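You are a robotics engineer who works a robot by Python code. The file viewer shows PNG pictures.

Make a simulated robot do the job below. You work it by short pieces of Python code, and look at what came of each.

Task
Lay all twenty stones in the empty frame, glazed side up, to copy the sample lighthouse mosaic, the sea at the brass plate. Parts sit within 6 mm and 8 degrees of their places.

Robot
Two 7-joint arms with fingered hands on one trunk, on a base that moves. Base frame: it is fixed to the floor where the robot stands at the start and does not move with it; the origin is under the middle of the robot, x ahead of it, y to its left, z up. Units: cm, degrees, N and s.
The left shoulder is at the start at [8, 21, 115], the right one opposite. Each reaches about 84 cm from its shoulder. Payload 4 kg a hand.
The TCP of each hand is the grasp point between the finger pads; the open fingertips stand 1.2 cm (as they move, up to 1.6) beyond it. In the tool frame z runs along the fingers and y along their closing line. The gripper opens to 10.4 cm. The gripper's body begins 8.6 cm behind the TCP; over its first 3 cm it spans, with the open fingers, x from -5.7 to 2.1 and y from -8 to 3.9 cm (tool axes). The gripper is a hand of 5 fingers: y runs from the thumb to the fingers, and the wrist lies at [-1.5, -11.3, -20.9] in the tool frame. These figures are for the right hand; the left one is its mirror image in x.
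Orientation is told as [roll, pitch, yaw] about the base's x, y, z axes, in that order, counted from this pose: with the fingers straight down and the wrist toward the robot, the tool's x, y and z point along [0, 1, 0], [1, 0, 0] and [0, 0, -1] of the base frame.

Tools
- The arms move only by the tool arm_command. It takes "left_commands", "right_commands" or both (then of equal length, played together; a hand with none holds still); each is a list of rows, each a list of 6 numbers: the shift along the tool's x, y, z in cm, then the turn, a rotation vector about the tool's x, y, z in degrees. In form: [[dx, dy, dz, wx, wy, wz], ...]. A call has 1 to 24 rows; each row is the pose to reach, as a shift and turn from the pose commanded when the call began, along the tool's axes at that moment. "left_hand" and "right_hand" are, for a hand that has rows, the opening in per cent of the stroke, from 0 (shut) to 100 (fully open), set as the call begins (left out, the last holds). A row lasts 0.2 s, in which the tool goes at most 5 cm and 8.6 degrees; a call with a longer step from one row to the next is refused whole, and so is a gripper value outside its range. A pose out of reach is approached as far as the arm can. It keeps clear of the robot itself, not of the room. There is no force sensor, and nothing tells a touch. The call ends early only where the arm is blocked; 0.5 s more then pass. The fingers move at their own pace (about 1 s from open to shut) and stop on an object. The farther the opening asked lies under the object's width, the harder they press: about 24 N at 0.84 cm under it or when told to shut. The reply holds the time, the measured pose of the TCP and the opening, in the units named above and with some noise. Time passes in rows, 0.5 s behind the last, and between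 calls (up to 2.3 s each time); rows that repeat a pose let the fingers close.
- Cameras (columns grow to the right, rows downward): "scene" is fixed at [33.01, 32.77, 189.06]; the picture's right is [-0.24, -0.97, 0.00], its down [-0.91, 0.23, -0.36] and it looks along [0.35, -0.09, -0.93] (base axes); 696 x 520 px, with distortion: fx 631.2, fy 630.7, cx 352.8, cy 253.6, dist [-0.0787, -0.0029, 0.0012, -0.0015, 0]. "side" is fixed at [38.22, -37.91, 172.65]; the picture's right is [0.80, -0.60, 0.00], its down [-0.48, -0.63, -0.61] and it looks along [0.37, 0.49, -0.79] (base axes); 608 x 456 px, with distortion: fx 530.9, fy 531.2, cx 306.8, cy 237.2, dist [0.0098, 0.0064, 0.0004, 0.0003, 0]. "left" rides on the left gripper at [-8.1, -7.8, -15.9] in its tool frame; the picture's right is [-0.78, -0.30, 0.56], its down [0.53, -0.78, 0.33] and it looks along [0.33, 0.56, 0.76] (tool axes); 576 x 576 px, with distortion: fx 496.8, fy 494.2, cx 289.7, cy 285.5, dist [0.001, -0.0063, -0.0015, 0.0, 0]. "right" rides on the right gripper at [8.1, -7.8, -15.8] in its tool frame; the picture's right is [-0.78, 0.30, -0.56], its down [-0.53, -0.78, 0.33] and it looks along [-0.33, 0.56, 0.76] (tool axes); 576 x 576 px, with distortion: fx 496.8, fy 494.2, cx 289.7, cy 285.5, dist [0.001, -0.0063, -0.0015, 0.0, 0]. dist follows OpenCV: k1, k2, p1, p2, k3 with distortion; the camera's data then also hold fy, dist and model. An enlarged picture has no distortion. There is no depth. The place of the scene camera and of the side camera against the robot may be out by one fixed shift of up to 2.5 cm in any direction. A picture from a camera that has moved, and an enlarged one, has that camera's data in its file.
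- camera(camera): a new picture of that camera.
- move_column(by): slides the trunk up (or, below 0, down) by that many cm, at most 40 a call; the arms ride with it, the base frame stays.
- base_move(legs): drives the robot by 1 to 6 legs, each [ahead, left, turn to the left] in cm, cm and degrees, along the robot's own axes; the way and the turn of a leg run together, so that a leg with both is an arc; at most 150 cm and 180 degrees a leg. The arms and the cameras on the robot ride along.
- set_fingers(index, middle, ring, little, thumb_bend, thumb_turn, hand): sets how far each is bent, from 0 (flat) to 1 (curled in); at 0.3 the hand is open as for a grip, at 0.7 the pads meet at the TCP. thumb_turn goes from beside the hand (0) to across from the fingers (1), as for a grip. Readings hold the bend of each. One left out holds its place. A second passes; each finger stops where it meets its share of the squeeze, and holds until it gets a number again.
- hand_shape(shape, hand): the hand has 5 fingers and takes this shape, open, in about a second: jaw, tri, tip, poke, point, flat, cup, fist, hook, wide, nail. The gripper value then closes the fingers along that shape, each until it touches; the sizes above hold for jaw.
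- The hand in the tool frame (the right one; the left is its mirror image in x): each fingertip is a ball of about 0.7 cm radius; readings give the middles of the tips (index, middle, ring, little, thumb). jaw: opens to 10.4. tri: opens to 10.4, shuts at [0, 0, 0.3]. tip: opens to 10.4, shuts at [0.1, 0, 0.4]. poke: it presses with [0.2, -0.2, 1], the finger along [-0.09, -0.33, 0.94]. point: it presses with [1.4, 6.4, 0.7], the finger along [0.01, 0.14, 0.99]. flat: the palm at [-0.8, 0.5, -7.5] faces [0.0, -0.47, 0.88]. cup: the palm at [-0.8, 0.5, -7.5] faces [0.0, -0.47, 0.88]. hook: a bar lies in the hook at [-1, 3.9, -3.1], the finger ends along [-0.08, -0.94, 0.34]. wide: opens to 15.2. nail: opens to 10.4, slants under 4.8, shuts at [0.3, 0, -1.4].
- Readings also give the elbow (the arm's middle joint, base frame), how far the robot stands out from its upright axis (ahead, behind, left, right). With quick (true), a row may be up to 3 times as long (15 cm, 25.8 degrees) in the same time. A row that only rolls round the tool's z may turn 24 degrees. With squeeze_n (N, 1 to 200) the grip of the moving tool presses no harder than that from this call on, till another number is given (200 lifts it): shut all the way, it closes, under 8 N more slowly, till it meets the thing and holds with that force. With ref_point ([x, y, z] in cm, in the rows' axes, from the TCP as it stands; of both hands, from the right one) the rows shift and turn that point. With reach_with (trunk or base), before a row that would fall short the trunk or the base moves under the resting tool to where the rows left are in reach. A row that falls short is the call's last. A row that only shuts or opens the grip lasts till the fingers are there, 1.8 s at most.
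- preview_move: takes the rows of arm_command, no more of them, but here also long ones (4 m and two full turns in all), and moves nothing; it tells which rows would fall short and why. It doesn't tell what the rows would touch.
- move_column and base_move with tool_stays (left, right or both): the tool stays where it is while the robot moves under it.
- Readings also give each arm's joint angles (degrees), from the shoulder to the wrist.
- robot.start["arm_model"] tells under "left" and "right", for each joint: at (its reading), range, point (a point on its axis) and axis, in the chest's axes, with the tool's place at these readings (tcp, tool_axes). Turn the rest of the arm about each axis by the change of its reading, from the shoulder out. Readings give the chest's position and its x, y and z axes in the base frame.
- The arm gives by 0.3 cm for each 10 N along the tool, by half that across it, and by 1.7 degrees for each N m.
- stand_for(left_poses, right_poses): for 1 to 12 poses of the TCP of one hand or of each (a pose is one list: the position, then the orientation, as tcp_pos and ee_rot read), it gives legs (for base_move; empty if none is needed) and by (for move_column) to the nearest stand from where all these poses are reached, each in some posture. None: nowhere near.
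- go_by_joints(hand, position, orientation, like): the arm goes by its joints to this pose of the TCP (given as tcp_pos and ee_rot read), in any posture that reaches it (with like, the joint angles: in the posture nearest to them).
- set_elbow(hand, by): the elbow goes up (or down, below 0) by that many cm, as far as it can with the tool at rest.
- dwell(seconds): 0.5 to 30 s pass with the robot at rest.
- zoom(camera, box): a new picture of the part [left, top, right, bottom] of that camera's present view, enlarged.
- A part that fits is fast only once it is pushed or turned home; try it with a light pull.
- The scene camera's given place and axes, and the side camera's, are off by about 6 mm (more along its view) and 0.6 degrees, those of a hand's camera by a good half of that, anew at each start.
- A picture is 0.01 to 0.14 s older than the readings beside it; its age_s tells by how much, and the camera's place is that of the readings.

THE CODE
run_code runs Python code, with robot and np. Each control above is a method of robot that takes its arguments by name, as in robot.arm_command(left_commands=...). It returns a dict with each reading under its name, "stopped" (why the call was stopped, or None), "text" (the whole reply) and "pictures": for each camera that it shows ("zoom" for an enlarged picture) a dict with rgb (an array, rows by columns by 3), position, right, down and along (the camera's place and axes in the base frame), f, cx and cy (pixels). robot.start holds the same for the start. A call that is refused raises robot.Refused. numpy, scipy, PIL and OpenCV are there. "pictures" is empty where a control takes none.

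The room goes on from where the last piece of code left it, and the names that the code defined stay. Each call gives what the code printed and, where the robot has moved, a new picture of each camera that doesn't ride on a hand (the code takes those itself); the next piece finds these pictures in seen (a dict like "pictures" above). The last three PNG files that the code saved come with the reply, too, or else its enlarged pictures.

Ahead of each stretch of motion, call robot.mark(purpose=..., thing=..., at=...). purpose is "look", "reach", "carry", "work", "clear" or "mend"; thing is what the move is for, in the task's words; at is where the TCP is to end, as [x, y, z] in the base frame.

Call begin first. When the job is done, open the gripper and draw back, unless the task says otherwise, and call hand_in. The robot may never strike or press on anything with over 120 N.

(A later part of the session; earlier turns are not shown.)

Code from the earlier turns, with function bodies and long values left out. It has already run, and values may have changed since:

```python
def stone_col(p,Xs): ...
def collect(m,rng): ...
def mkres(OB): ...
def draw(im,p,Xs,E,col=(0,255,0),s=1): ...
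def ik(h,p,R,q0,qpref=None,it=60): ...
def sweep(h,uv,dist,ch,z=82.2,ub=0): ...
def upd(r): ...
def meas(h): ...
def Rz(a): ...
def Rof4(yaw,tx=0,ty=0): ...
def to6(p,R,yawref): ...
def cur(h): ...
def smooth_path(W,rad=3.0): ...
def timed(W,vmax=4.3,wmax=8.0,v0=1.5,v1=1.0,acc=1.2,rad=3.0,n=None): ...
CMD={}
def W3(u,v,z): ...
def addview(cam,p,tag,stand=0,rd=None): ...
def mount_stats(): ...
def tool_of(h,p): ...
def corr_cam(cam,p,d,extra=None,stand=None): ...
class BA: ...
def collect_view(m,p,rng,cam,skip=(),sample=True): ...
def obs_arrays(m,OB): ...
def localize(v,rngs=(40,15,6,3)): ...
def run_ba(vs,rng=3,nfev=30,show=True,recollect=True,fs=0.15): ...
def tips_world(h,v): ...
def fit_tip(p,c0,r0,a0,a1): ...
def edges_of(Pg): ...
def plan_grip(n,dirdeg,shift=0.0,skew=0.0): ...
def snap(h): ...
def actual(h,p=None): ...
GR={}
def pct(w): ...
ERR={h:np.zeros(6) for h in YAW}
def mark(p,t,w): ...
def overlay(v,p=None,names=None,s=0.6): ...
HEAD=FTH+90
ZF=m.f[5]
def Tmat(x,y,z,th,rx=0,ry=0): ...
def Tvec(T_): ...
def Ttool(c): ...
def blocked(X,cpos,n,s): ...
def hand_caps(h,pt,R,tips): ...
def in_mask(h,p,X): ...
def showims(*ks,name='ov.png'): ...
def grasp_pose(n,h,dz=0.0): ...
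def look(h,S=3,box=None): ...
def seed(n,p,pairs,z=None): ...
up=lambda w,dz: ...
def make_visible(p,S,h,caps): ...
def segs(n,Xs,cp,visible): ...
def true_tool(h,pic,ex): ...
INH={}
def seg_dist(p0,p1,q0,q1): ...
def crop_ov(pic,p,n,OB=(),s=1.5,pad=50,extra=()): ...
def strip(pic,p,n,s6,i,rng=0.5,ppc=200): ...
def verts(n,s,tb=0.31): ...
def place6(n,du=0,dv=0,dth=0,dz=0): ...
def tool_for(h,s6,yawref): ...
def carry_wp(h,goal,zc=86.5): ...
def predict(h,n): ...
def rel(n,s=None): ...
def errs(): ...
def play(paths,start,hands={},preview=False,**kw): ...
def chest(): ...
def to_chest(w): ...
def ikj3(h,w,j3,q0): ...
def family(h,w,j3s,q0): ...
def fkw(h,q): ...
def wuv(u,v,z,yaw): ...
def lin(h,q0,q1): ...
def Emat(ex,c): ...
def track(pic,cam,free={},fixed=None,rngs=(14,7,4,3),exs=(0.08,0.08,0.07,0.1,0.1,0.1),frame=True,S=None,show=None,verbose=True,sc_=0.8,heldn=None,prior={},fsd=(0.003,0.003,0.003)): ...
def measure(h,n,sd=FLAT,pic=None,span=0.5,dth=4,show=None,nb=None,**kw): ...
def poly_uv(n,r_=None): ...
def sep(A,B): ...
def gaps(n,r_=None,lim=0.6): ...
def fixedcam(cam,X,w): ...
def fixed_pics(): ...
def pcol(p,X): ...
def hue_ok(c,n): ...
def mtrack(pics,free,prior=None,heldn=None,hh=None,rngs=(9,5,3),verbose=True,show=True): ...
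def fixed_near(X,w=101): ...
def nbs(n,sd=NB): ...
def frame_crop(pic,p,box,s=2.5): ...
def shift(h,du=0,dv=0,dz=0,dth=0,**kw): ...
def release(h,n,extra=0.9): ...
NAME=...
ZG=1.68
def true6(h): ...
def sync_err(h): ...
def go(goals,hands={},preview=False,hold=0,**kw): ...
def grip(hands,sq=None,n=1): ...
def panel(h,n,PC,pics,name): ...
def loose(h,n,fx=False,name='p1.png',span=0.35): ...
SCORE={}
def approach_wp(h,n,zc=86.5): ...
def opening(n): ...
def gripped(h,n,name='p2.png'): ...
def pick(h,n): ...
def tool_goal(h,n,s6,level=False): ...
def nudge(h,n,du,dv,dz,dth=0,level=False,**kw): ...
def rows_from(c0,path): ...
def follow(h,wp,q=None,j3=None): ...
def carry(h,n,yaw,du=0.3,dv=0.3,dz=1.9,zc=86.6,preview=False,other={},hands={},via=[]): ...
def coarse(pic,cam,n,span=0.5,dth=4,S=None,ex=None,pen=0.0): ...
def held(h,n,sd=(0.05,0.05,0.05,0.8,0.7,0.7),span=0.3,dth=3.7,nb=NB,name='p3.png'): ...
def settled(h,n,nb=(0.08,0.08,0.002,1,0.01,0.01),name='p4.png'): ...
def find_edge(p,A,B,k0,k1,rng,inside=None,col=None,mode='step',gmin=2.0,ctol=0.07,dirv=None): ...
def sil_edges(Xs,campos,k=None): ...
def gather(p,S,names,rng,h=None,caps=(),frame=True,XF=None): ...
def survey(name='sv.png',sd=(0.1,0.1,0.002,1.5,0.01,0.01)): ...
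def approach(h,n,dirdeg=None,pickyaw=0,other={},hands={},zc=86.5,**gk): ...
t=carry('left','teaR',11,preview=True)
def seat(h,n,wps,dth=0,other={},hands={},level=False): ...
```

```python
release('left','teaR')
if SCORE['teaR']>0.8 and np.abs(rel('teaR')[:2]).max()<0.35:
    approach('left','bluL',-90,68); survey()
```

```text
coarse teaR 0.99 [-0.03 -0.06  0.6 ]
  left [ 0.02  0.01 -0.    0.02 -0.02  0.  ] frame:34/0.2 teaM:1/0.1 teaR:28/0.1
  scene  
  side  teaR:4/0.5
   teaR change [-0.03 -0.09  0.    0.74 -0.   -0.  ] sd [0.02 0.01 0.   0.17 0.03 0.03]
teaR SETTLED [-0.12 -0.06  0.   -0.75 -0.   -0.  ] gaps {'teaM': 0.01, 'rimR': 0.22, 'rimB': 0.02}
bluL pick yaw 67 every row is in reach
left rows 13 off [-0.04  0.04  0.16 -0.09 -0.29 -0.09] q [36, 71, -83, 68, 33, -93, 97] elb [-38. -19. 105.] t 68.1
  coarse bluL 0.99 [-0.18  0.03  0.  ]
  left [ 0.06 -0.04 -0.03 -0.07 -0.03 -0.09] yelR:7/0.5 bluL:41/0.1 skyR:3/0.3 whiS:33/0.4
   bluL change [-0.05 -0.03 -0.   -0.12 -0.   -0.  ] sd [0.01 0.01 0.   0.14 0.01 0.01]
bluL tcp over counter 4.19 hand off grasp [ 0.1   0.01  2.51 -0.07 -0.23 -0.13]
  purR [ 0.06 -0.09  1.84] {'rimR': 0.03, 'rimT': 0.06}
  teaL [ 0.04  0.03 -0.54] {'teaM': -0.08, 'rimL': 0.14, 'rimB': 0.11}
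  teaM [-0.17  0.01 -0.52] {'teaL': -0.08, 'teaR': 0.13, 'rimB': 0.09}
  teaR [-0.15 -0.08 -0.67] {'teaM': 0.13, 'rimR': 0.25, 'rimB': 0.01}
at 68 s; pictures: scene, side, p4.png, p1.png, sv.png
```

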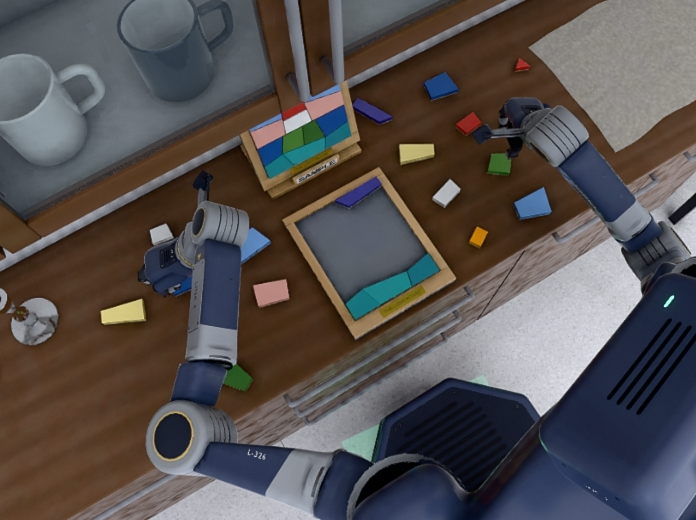

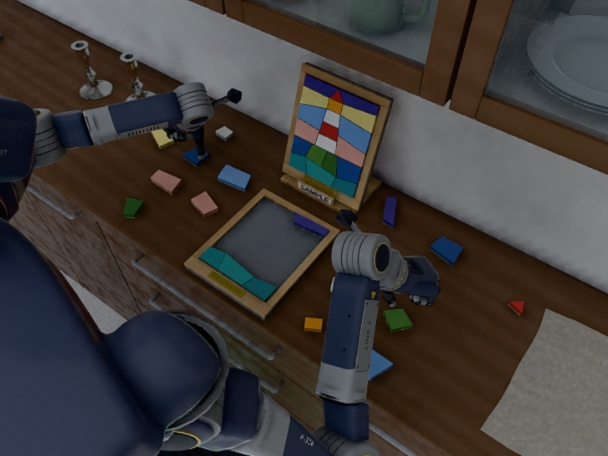

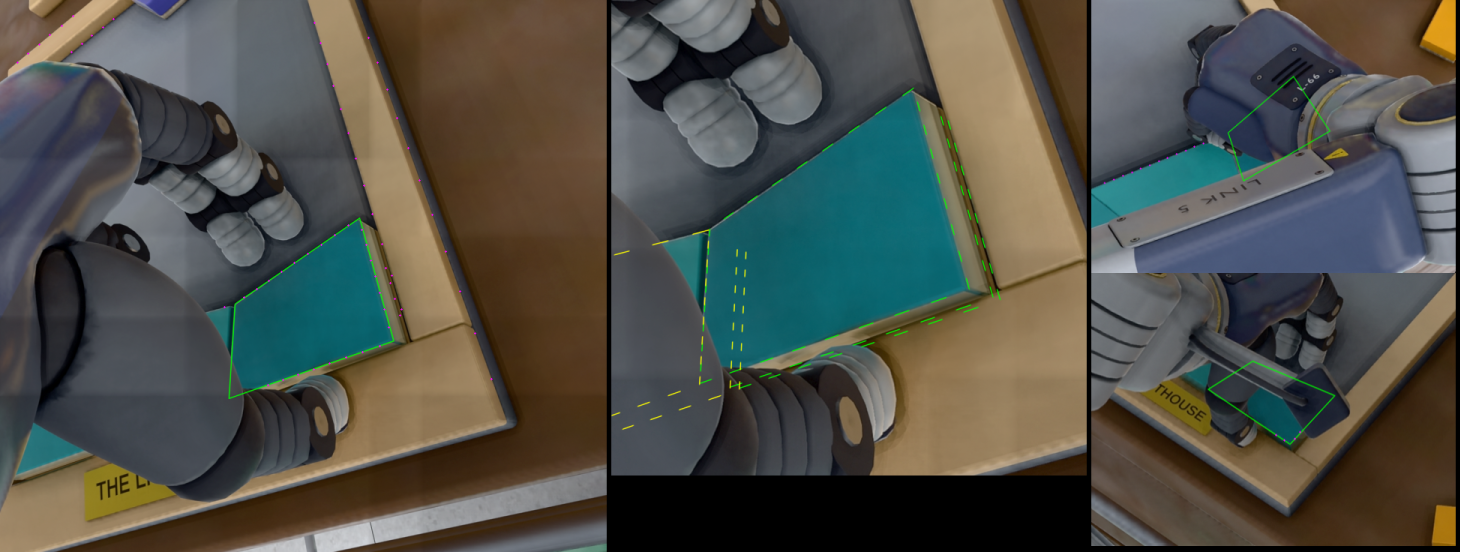

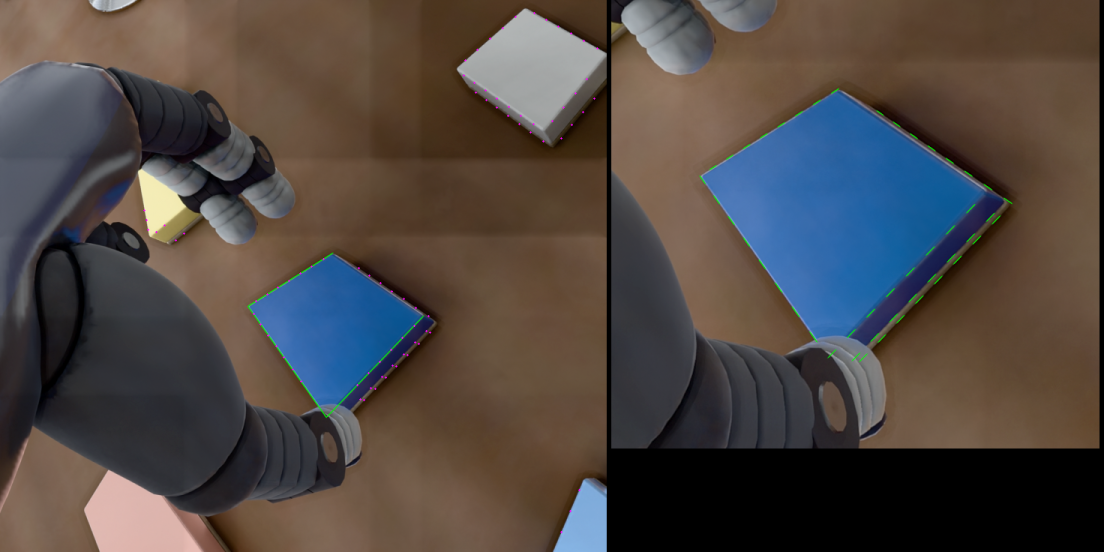

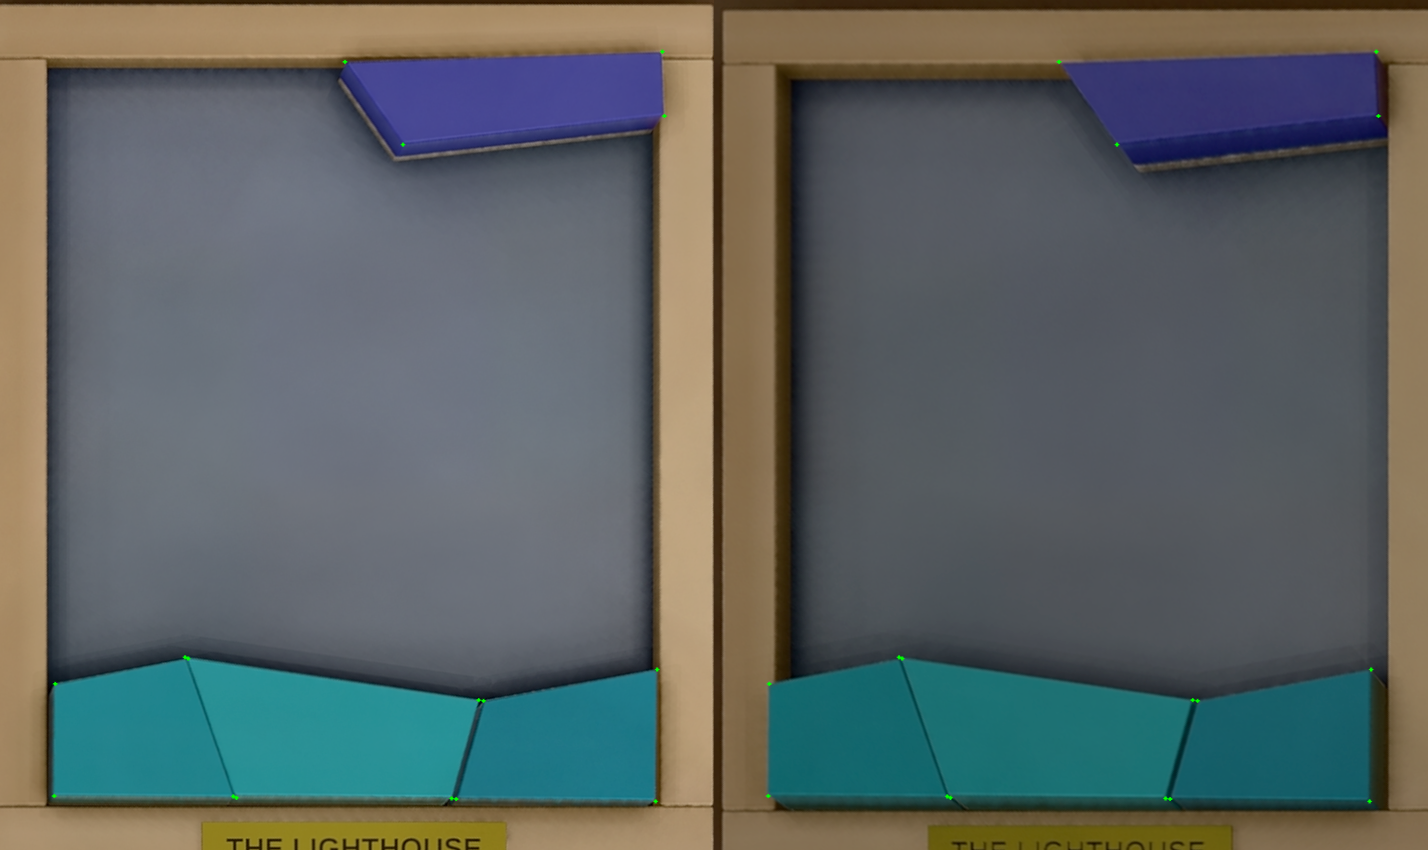

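```python
def fetch(h,n,yaw,**kw):
    pick(h,n)
    t=carry(h,n,yaw,preview=True,**kw); print(t)
    if 'every row' in t[1] and SCORE[n]>0.8 and abs(INH[h][2,3]-GR[n].get('zg',ZG))<0.2: carry(h,n,yaw,**kw)
fetch('left','bluL',-107)
```

```text
left rows 3 off [ 0.    0.2   0.02  0.09  0.23 -0.04] q [36, 69, -85, 66, 32, -90, 98] elb [-38. -19. 104.] t 69.1
  coarse bluL 0.99 [0.06 0.24 0.  ]
  left [-0.04 -0.17 -0.02 -0.09  0.02  0.03] yelR:6/0.8 bluL:43/0.1 skyR:3/0.1 whiS:3/1.9
   bluL change [ 0.02  0.02 -0.    0.14 -0.   -0.  ] sd [0.02 0.02 0.   0.14 0.01 0.01]
bluL tcp over counter 1.67 hand off grasp [-0.07 -0.01 -0.01 -0.01  0.32 -0.02]
  coarse bluL 0.97 [ 0.06  0.33 -0.6 ]
  left [-0.02 -0.11 -0.03 -0.08 -0.    0.02] yelR:5/1.6 bluL:35/0.4 skyR:3/0.9 whiS:4/1.6
  scene  bluL:18/0.4
  side  bluL:29/0.1
   bluL change [ 0.04  0.18 -0.01 -0.72 -0.18  0.11] sd [0.01 0.02 0.01 0.16 0.27 0.3 ]
bluL IN HAND [-0.07  0.08  1.69] tips [[-0.87, 2.78, 0.35], [0.83, 2.65, 0.41], [0.04, -2.82, 0.34]] span-w 1.04
(23, 'every row is in reach')
left rows 23 off [-0.13  0.05 -0.1   0.28 -0.28 -0.07] q [40, 72, -89, 85, 105, -73, -67] elb [-39. -20. 106.] t 76.1
  coarse bluL 0.82 [0.   0.03 0.  ]
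  left [ 0.08  0.01 -0.02  0.04 -0.08 -0.01] frame:41/0.4 teaR:21/0.8 teaM:31/0.2 teaL:21/0.5 bluL:33/0.4
  scene  bluL:32/0.3
  side  bluL:23/0.4
   bluL change [ 0.02  0.02 -0.02 -0.87  0.87  1.88] sd [0.01 0.01 0.01 0.14 0.35 0.32]
bluL REL [ 0.2   0.33  1.77 -0.59  0.63  1.87] slip [-0.03  0.03 -0.02 -0.87 -1.53  1.39] gaps {'teaL': 0.38, 'teaM': 0.32, 'rimL': 0.3} tcp over floor 3.48
at 76 s; pictures: scene, side, p2.png, p3.png
```

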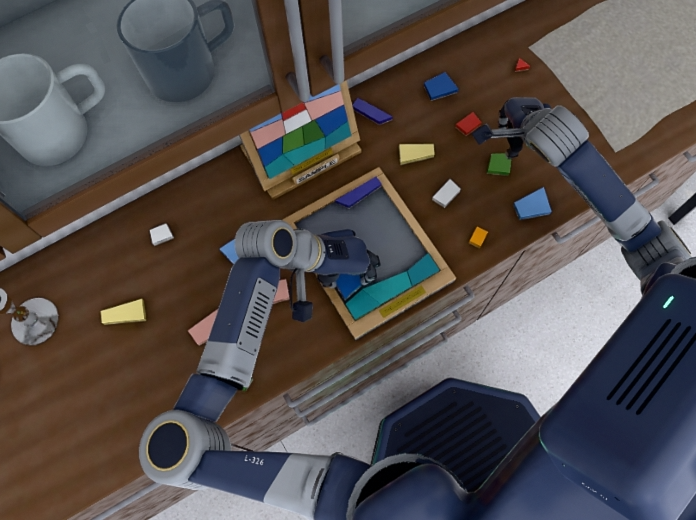

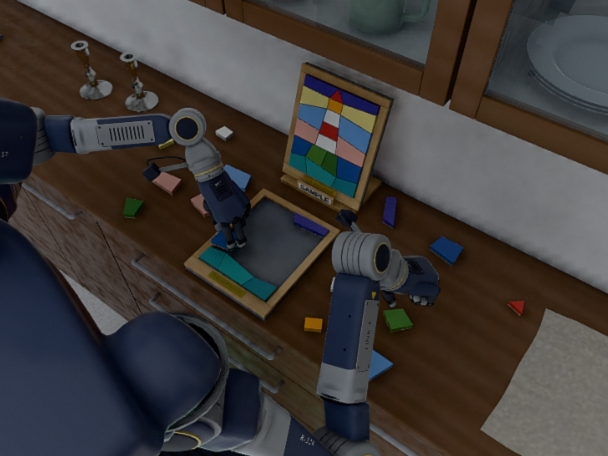

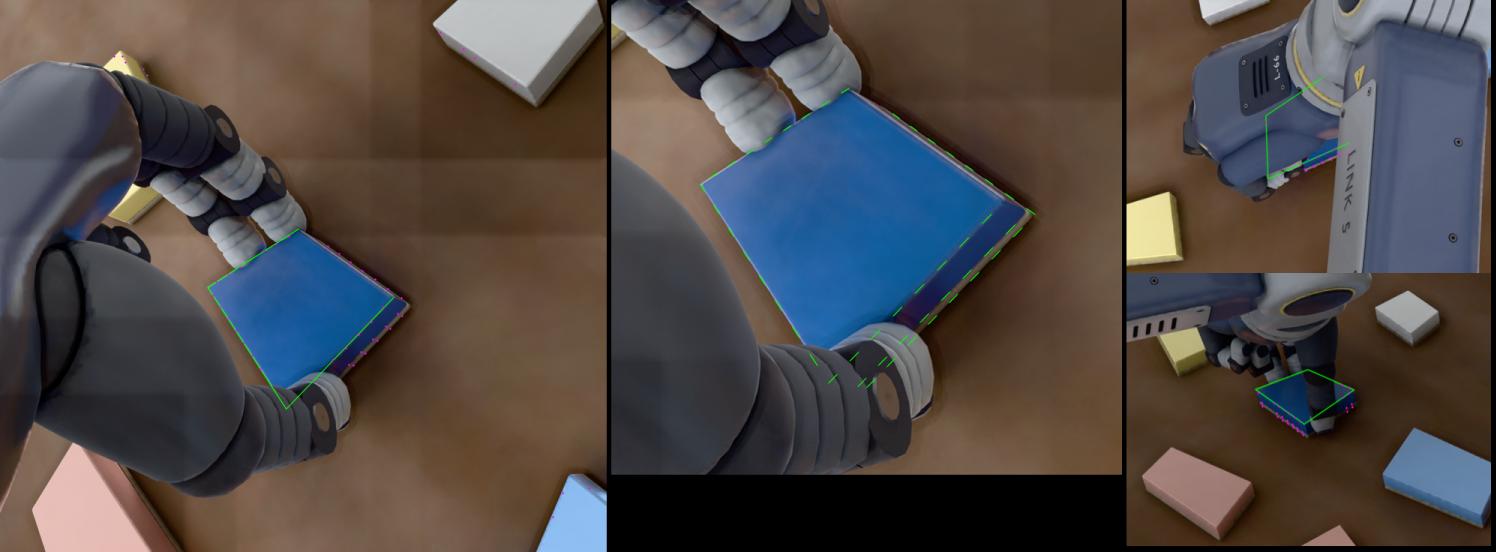

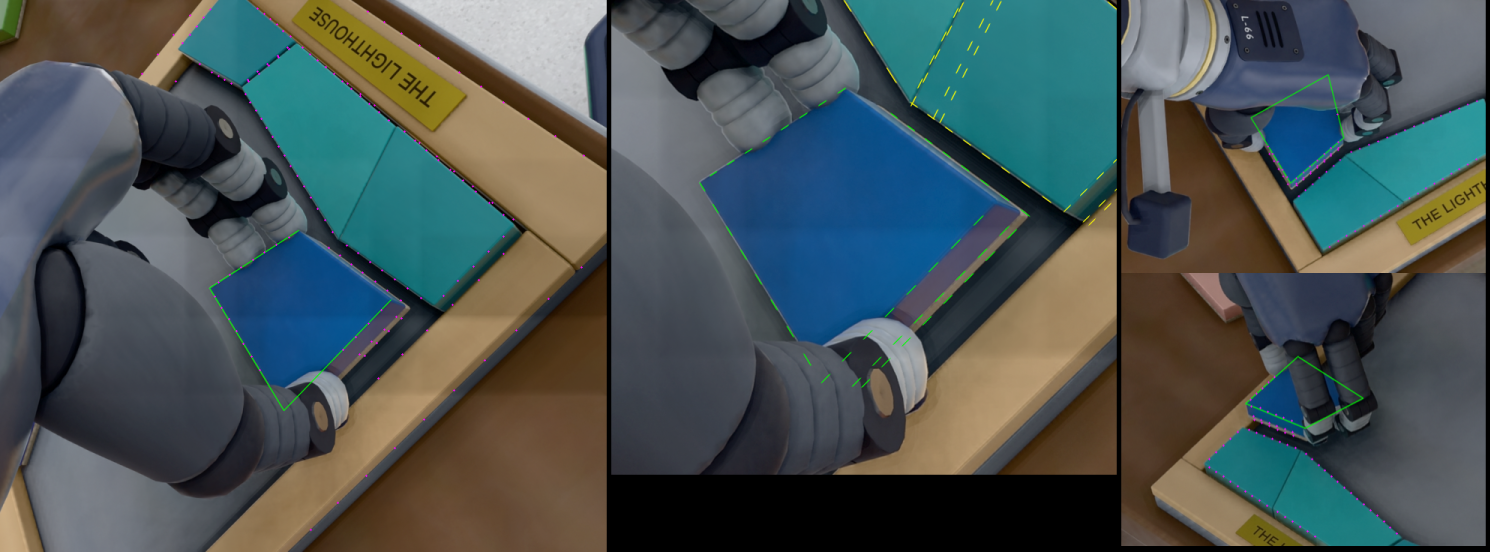

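```python
seat('left','bluL',[(0.2,0.22,2.2),(-0.07,-0.07,2.18)])
```

```text
left rows 5 off [-0.1   0.08  0.04  0.06 -0.08 -0.15] q [41, 70, -90, 85, 104, -72, -68] elb [-40. -21. 105.] t 77.6
  coarse bluL 0.89 [0. 0. 0.]
  left [ 0.11 -0.02 -0.02  0.02 -0.19 -0.02] whiB:1/0.4 teaR:17/0.9 teaM:27/0.4 frame:24/0.5 teaL:21/0.2 bluL:28/0.3
  scene  bluL:15/1.3
  side  bluL:11/0.8
   bluL change [ 0.02  0.   -0.01  0.27  0.75  1.11] sd [0.01 0.01 0.01 0.15 0.38 0.36]
   teaL change [-0.07  0.06 -0.    0.81 -0.    0.  ] sd [0.01 0.01 0.   0.11 0.01 0.01]
   teaM change [-0.06  0.01 -0.    0.88 -0.    0.  ] sd [0.   0.01 0.   0.07 0.01 0.01]
bluL REL [-0.11  0.01  0.52  0.31  0.47  1.05] slip [-0.03  0.05 -0.01 -0.6  -0.83  1.06] gaps {'teaL': 0.16, 'teaM': 0.2, 'rimL': 0.0} tcp over floor 2.22
at 78 s; pictures: scene, side, p3.png
```

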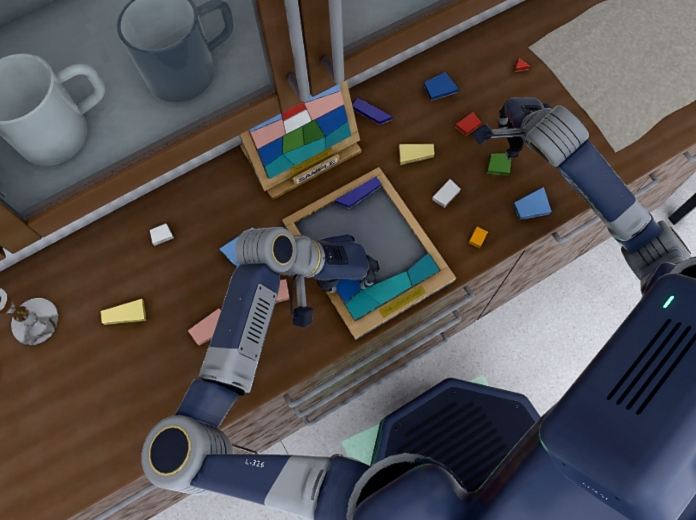

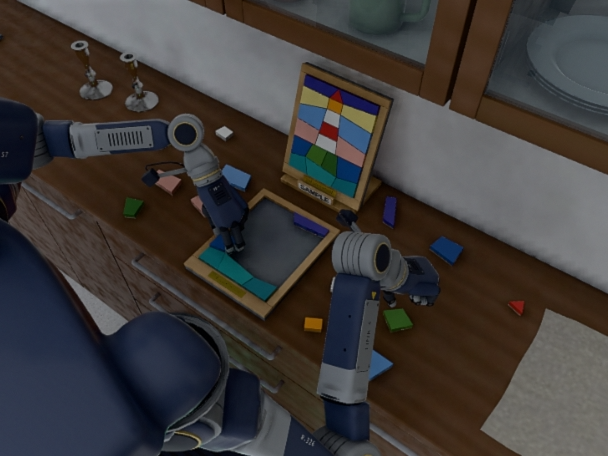

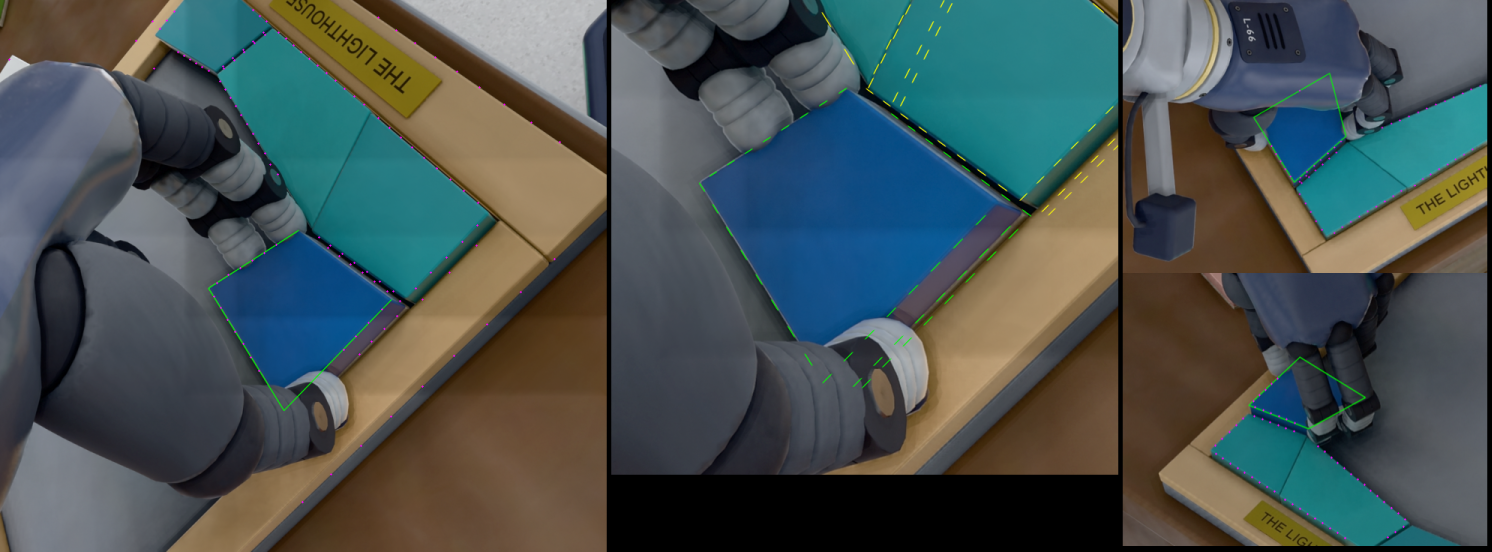

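```python
release('left','bluL')
if SCORE['bluL']>0.8 and np.abs(rel('bluL')[:2]).max()<0.35:
    GR['grnL']=plan_grip('grnL',0); ERR['right']=np.clip(actual('right')-CMD['right'],-0.1,0.1)
    approach('left','pnkL',-90,-110,other=dict(right=[grasp_pose('grnL','right',2.4)]),hands=dict(right=opening('grnL')))
    loose('right','grnL',name='p2.png'); survey()
```

```text
coarse bluL 0.99 [ 0.06 -0.09  0.  ]
  left [ 0.08  0.01 -0.09  0.01 -0.12  0.09] whiB:1/0.4 teaR:15/1.0 teaM:26/0.3 frame:23/0.9 teaL:21/0.2 bluL:19/0.7
  scene  bluL:10/2.8
  side  bluL:12/1.8
   bluL change [ 0.13  0.    0.   -0.18 -0.   -0.  ] sd [0.01 0.01 0.   0.21 0.03 0.03]
   teaM change [-0.05 -0.06 -0.    0.3  -0.    0.  ] sd [0.   0.01 0.   0.08 0.01 0.01]
bluL SETTLED [-0.07  0.13  0.    0.12 -0.   -0.  ] gaps {'teaL': 0.27, 'teaM': 0.4, 'rimL': 0.05}
pnkL pick yaw -111 every row is in reach
left rows 6 off [-0.25  0.02 -0.04  0.29  0.   -0.12] q [43, 73, -85, 63, 109, -88, -93] elb [-41. -21. 106.] t 80.8
right rows 6 off [ 0.08  0.07  0.14  0.   -0.1  -0.28] q [58, 34, -64, 106, 7, -91, 43] elb [ 37. -33.  90.] t 80.8
  coarse pnkL 0.93 [-0.18  0.03  0.  ]
  left [ 0.05 -0.01  0.12  0.1  -0.02  0.  ] frame:18/0.2 pnkL:45/0.2 bluL:15/1.7
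   pnkL change [-0.08  0.01 -0.    0.04  0.    0.  ] sd [0.02 0.02 0.   0.14 0.01 0.01]
pnkL tcp over counter 4.14 hand off grasp [-0.11  0.03  2.46  0.25  0.11 -0.11]
  coarse grnL 0.97 [ 0.12 -0.12  0.  ]
  right [-0.08  0.07  0.01  0.09  0.12  0.04] grnL:42/0.4 yelL:4/2.1 redQ:49/0.4 redT:20/0.4
   grnL change [ 0.01 -0.01 -0.    0.01  0.    0.  ] sd [0.02 0.02 0.   0.18 0.01 0.01]
grnL tcp over counter 4.21 hand off grasp [-0.04  0.18  2.53  0.04  0.04 -0.22]
  purR [ 0.06 -0.09  1.85] {'rimR': 0.03, 'rimT': 0.06}
  teaL [-0.05 -0.04  0.44] {'teaM': -0.02, 'bluL': 0.15, 'rimL': 0.05, 'rimB': 0.06}
  teaM [-0.14 -0.12  0.11] {'teaL': -0.02, 'teaR': 0.05, 'bluL': 0.26, 'rimB': -0.01}
  teaR [-0.16 -0.08 -0.83] {'teaM': 0.05, 'rimR': 0.25, 'rimB': -0.0}
  bluL [-0.11  0.    0.35] {'teaL': 0.15, 'teaM': 0.26, 'rimL': 0.0}
at 81 s; pictures: scene, side, p1.png, p2.png, sv.png
```

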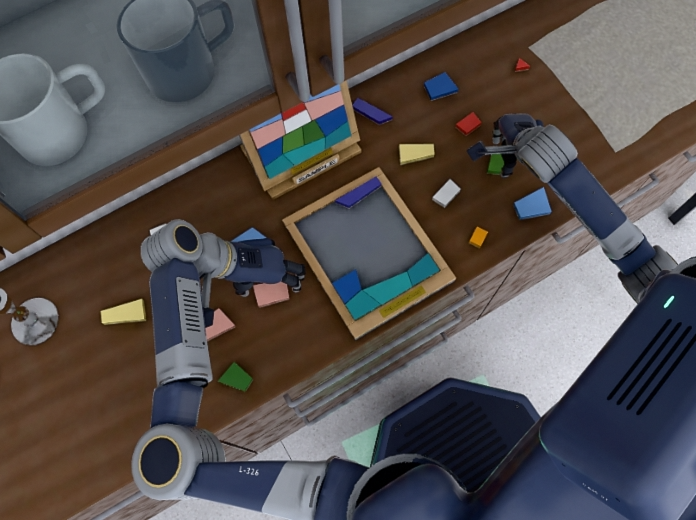

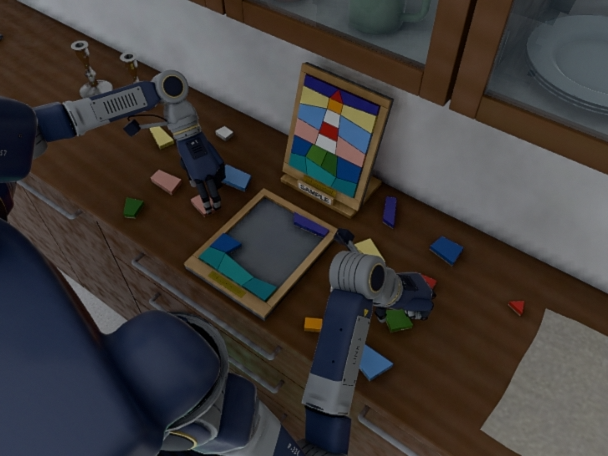

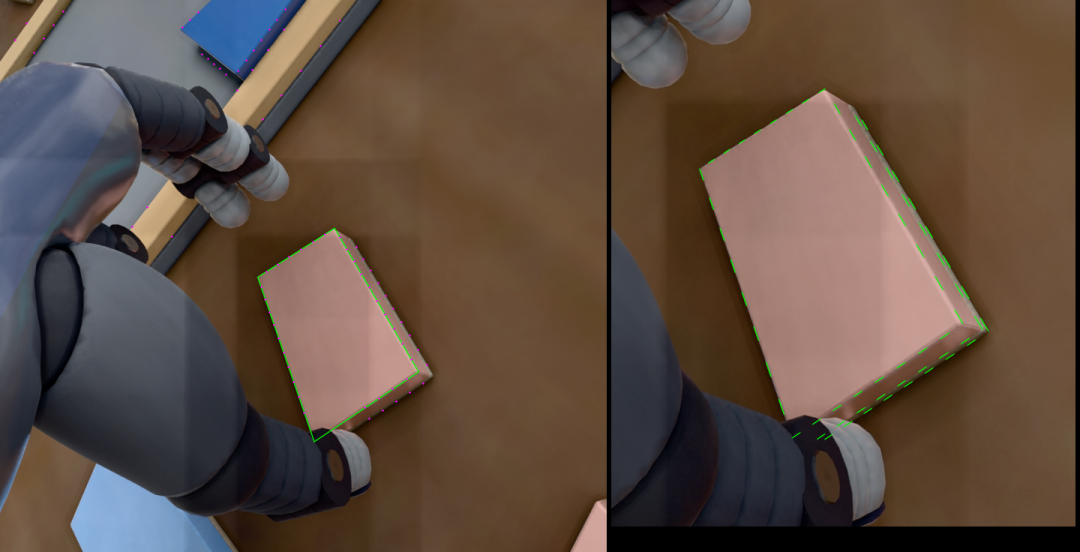

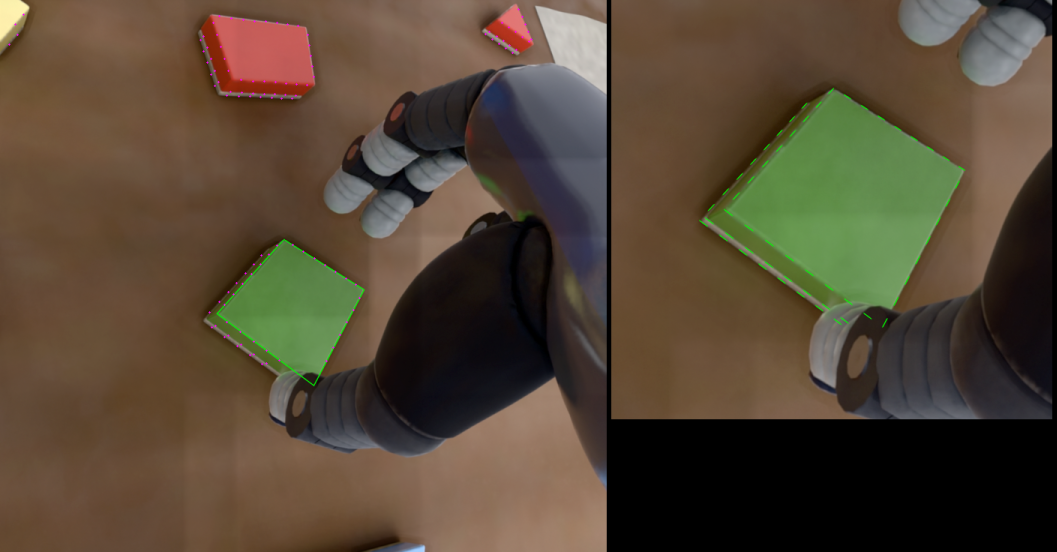

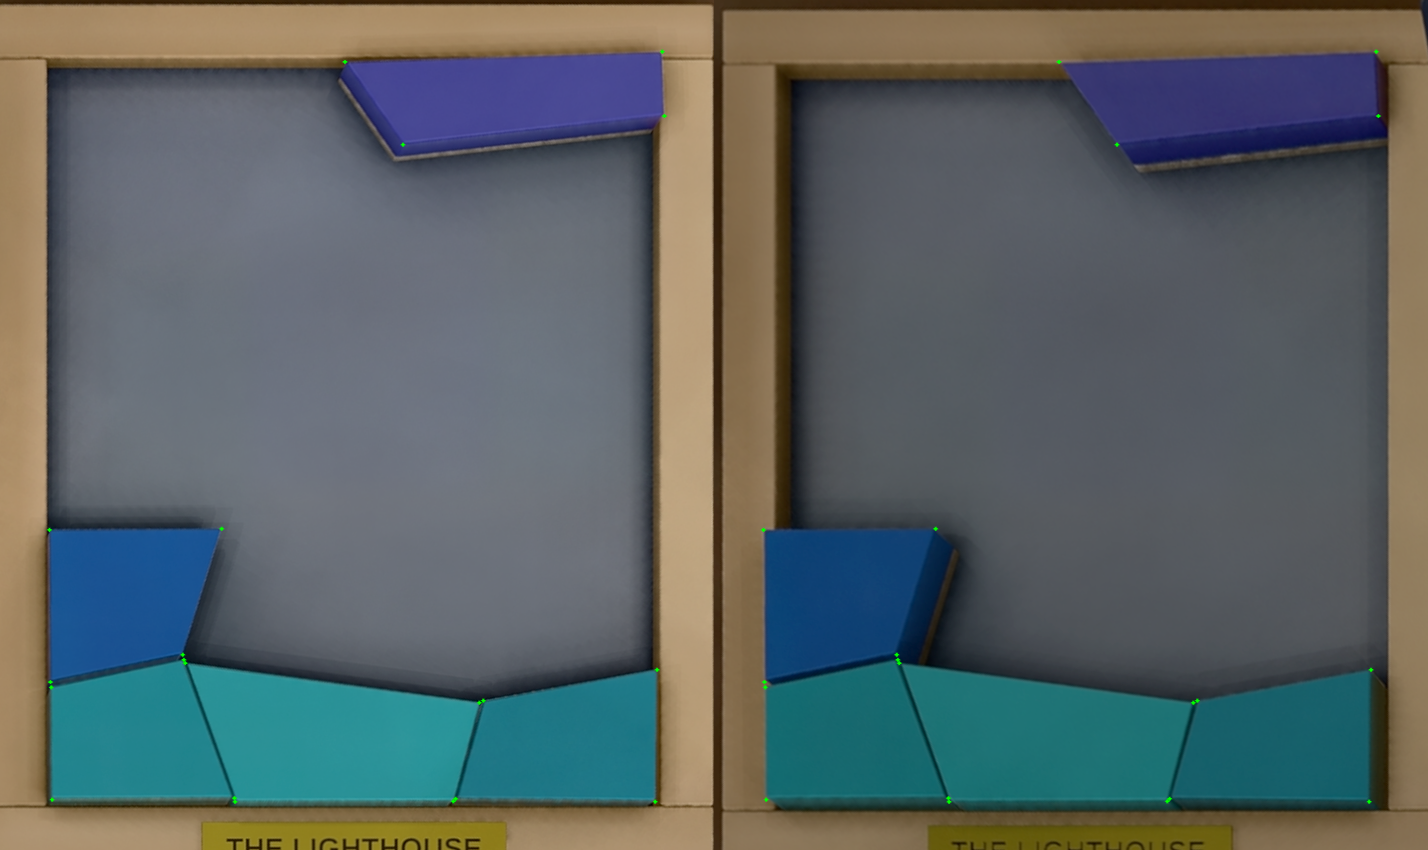

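```python
fetch('right','grnL',0)
```

```text
right rows 3 off [-0.04 -0.16 -0.2   0.05 -0.04  0.33] q [61, 31, -67, 104, 5, -86, 42] elb [ 36. -35.  89.] t 81.7
  coarse grnL 0.94 [-0.03 -0.06  0.  ]
  right [-0.01  0.11  0.14  0.04  0.03  0.04] grnL:49/0.3 redQ:33/0.3 redT:10/0.2
   grnL change [-0.02 -0.01 -0.    0.02  0.    0.  ] sd [0.02 0.02 0.   0.16 0.01 0.01]
grnL tcp over counter 1.61 hand off grasp [-0.04 -0.03 -0.07  0.07 -0.01  0.37]
  coarse grnL 0.9 [ 0.09 -0.12  0.6 ]
  right [-0.01  0.12  0.12  0.03  0.02  0.02] grnL:34/0.7 redQ:33/0.2 redT:10/0.3
  scene  grnL:10/0.3
  side  grnL:9/0.3
   grnL change [ 0.12 -0.04 -0.    0.7  -0.13  0.42] sd [0.02 0.01 0.01 0.18 0.3  0.31]
grnL IN HAND [-0.   -0.03  1.6 ] tips [[0.78, 2.34, 0.46], [-0.88, 2.43, 0.4], [0.01, -2.7, 0.22]] span-w 1.01
(11, 'every row is in reach')
right rows 11 off [ 0.06 -0.18 -0.09 -0.35 -0.23 -0.1 ] q [7, 41, -69, 103, 4, -101, 66] elb [ 26. -22.  92.] t 86.4
  coarse grnL 0.86 [-0.09  0.06 -0.6 ]
  right [-0.01 -0.01  0.01  0.05  0.03  0.08] grnL:28/0.2 teaM:5/0.0 frame:21/0.6 teaL:16/0.3 bluL:19/0.2 purL:1/1.9 purR:19/0.7
  scene  grnL:16/0.4
  side  grnL:3/2.5
   grnL change [ 0.02  0.   -0.1  -0.4   0.21  0.52] sd [0.02 0.01 0.02 0.28 0.51 0.49]
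grnL REL [ 0.43  0.28  1.7  -0.98  0.23  0.3 ] slip [-0.04 -0.02 -0.1  -0.7  -0.44  0.35] gaps {'teaM': 0.54, 'bluL': 0.51} tcp over floor 3.41
at 86 s; pictures: scene, side, p2.png, p3.png
```

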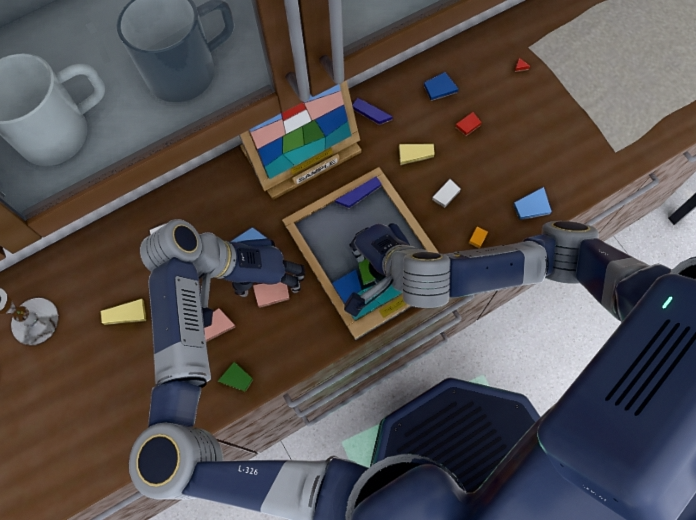

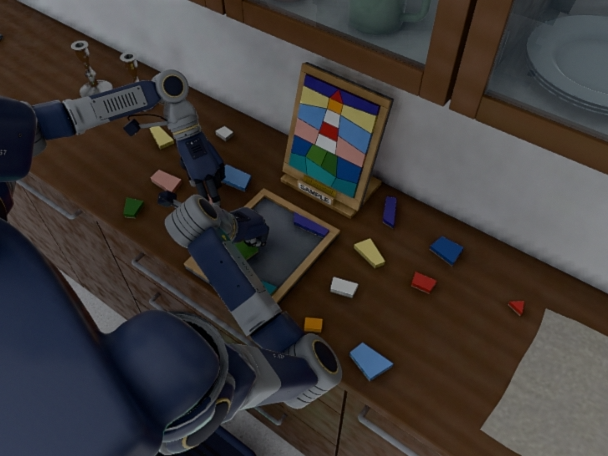

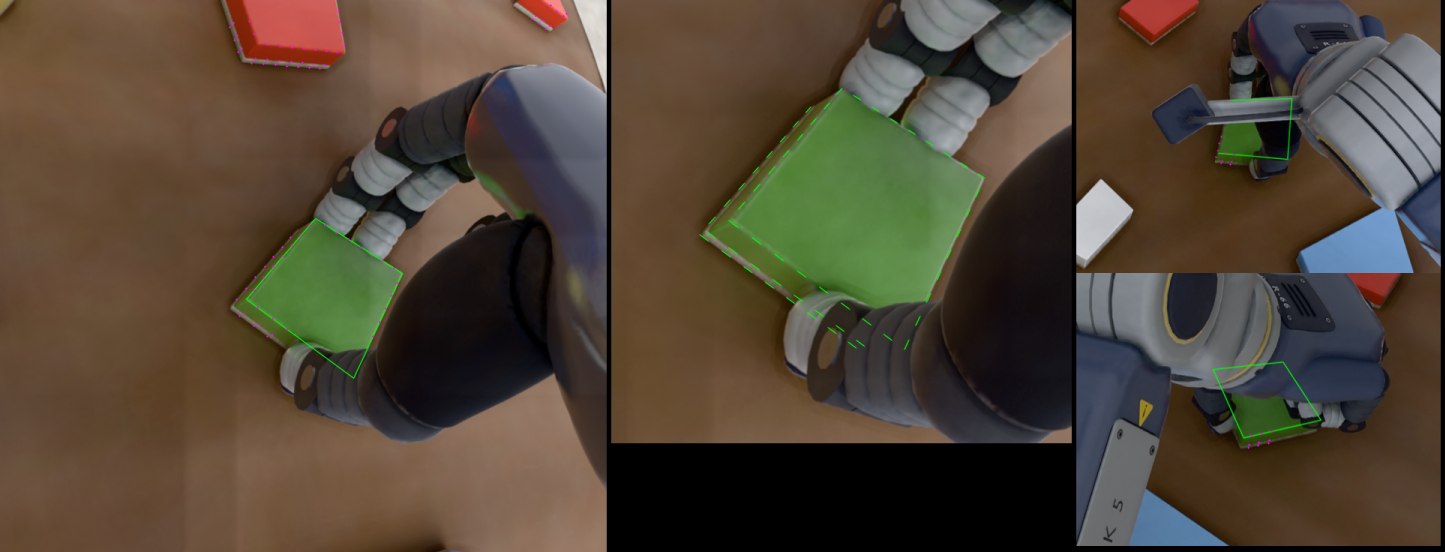

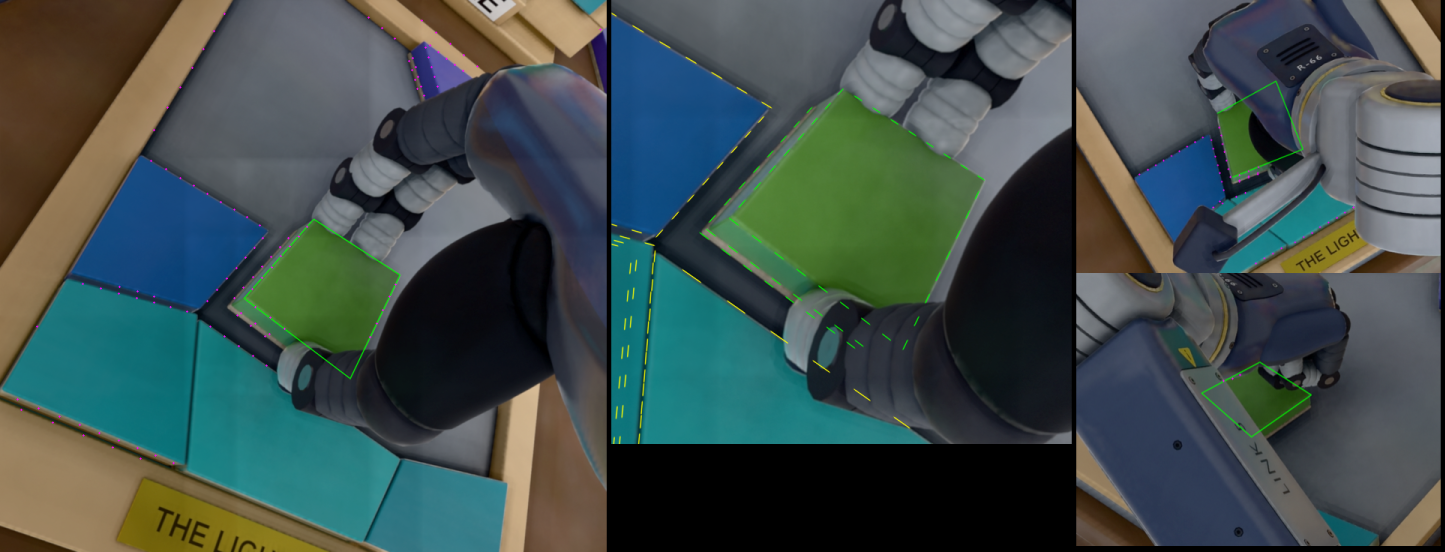

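```python
seat('right','grnL',[(0.15,0.15,2.78),(-0.14,-0.13,2.75)])
```

```text
right rows 4 off [-0.09  0.04 -0.03  0.05  0.11 -0.14] q [6, 41, -70, 103, 5, -100, 66] elb [ 26. -22.  92.] t 87.7
  coarse grnL 0.89 [-0.09  0.06  0.  ]
  right [ 0.05  0.01  0.16  0.06  0.12 -0.1 ] grnL:26/0.4 teaM:8/0.9 frame:18/0.4 teaL:20/0.4 bluL:23/0.2 purR:16/0.8
  scene  grnL:14/0.2
  side  grnL:1/0.2
   grnL change [ 0.05 -0.03 -0.1  -0.11  0.09  0.47] sd [0.02 0.01 0.02 0.21 0.43 0.37]
   teaL change [ 0.02 -0.1  -0.    0.18 -0.   -0.  ] sd [0.01 0.01 0.   0.22 0.01 0.01]
grnL REL [-0.2  -0.2   1.14 -0.15  0.01  0.44] slip [-0.04 -0.02 -0.1  -0.81 -0.42  0.23] gaps {'teaL': -0.06, 'teaM': -0.02, 'bluL': 0.06} tcp over floor 2.85
at 88 s; pictures: scene, side, p3.png
```

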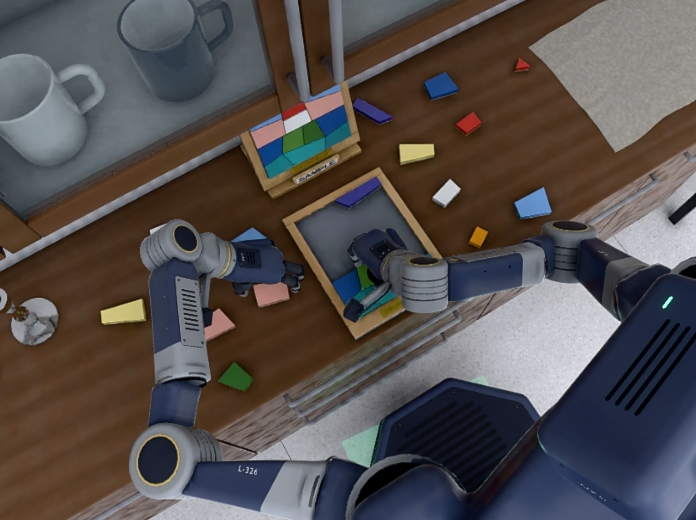

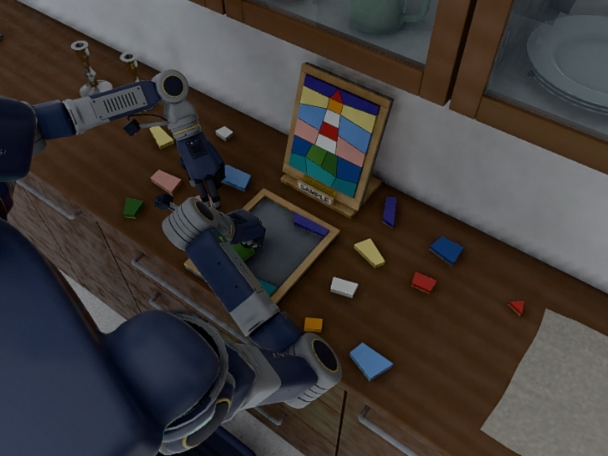

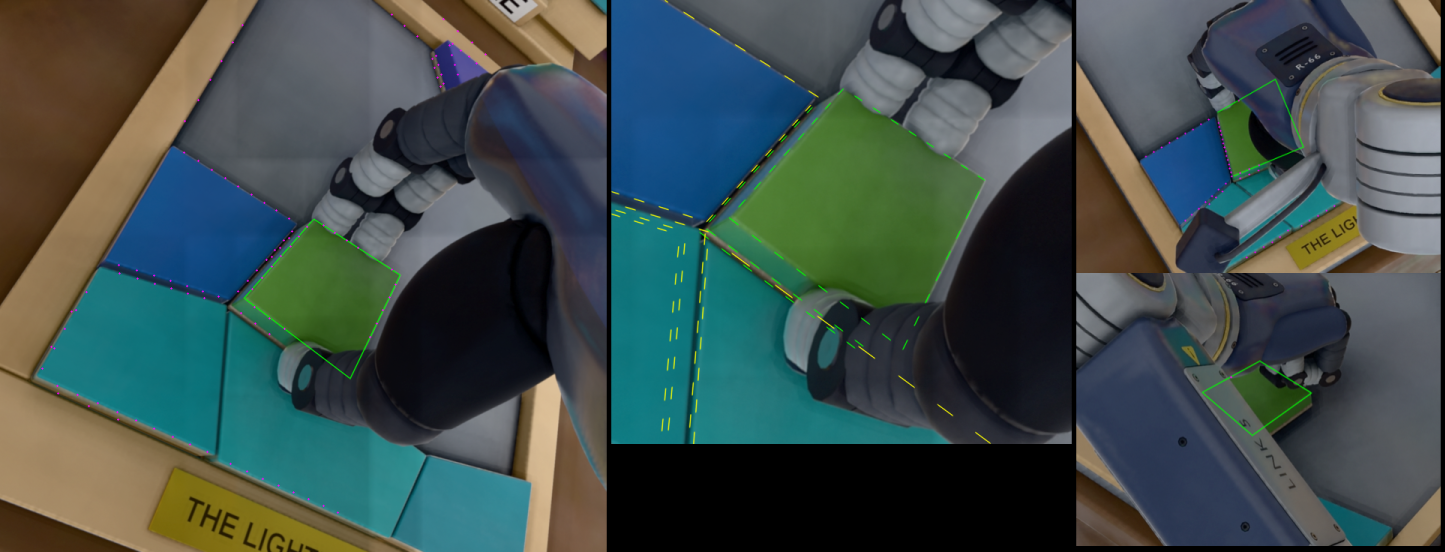

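```python
release('right','grnL')
```

```text
coarse grnL 0.92 [ 0.06 -0.27  0.  ]
  right [ 0.05  0.05  0.16  0.04  0.11 -0.19] grnL:26/0.2 teaM:8/0.5 frame:20/0.5 teaL:21/0.4 bluL:23/0.1 purR:16/0.9
  scene  grnL:9/0.4
  side  grnL:4/0.2
   grnL change [ 0.05 -0.24 -0.    0.11 -0.    0.  ] sd [0.01 0.01 0.   0.19 0.03 0.03]
grnL SETTLED [ 0.04 -0.23 -0.   -0.05 -0.    0.  ] gaps {'teaL': 0.12, 'teaM': -0.0, 'bluL': 0.33}
at 89 s; pictures: scene, side, p4.png
```

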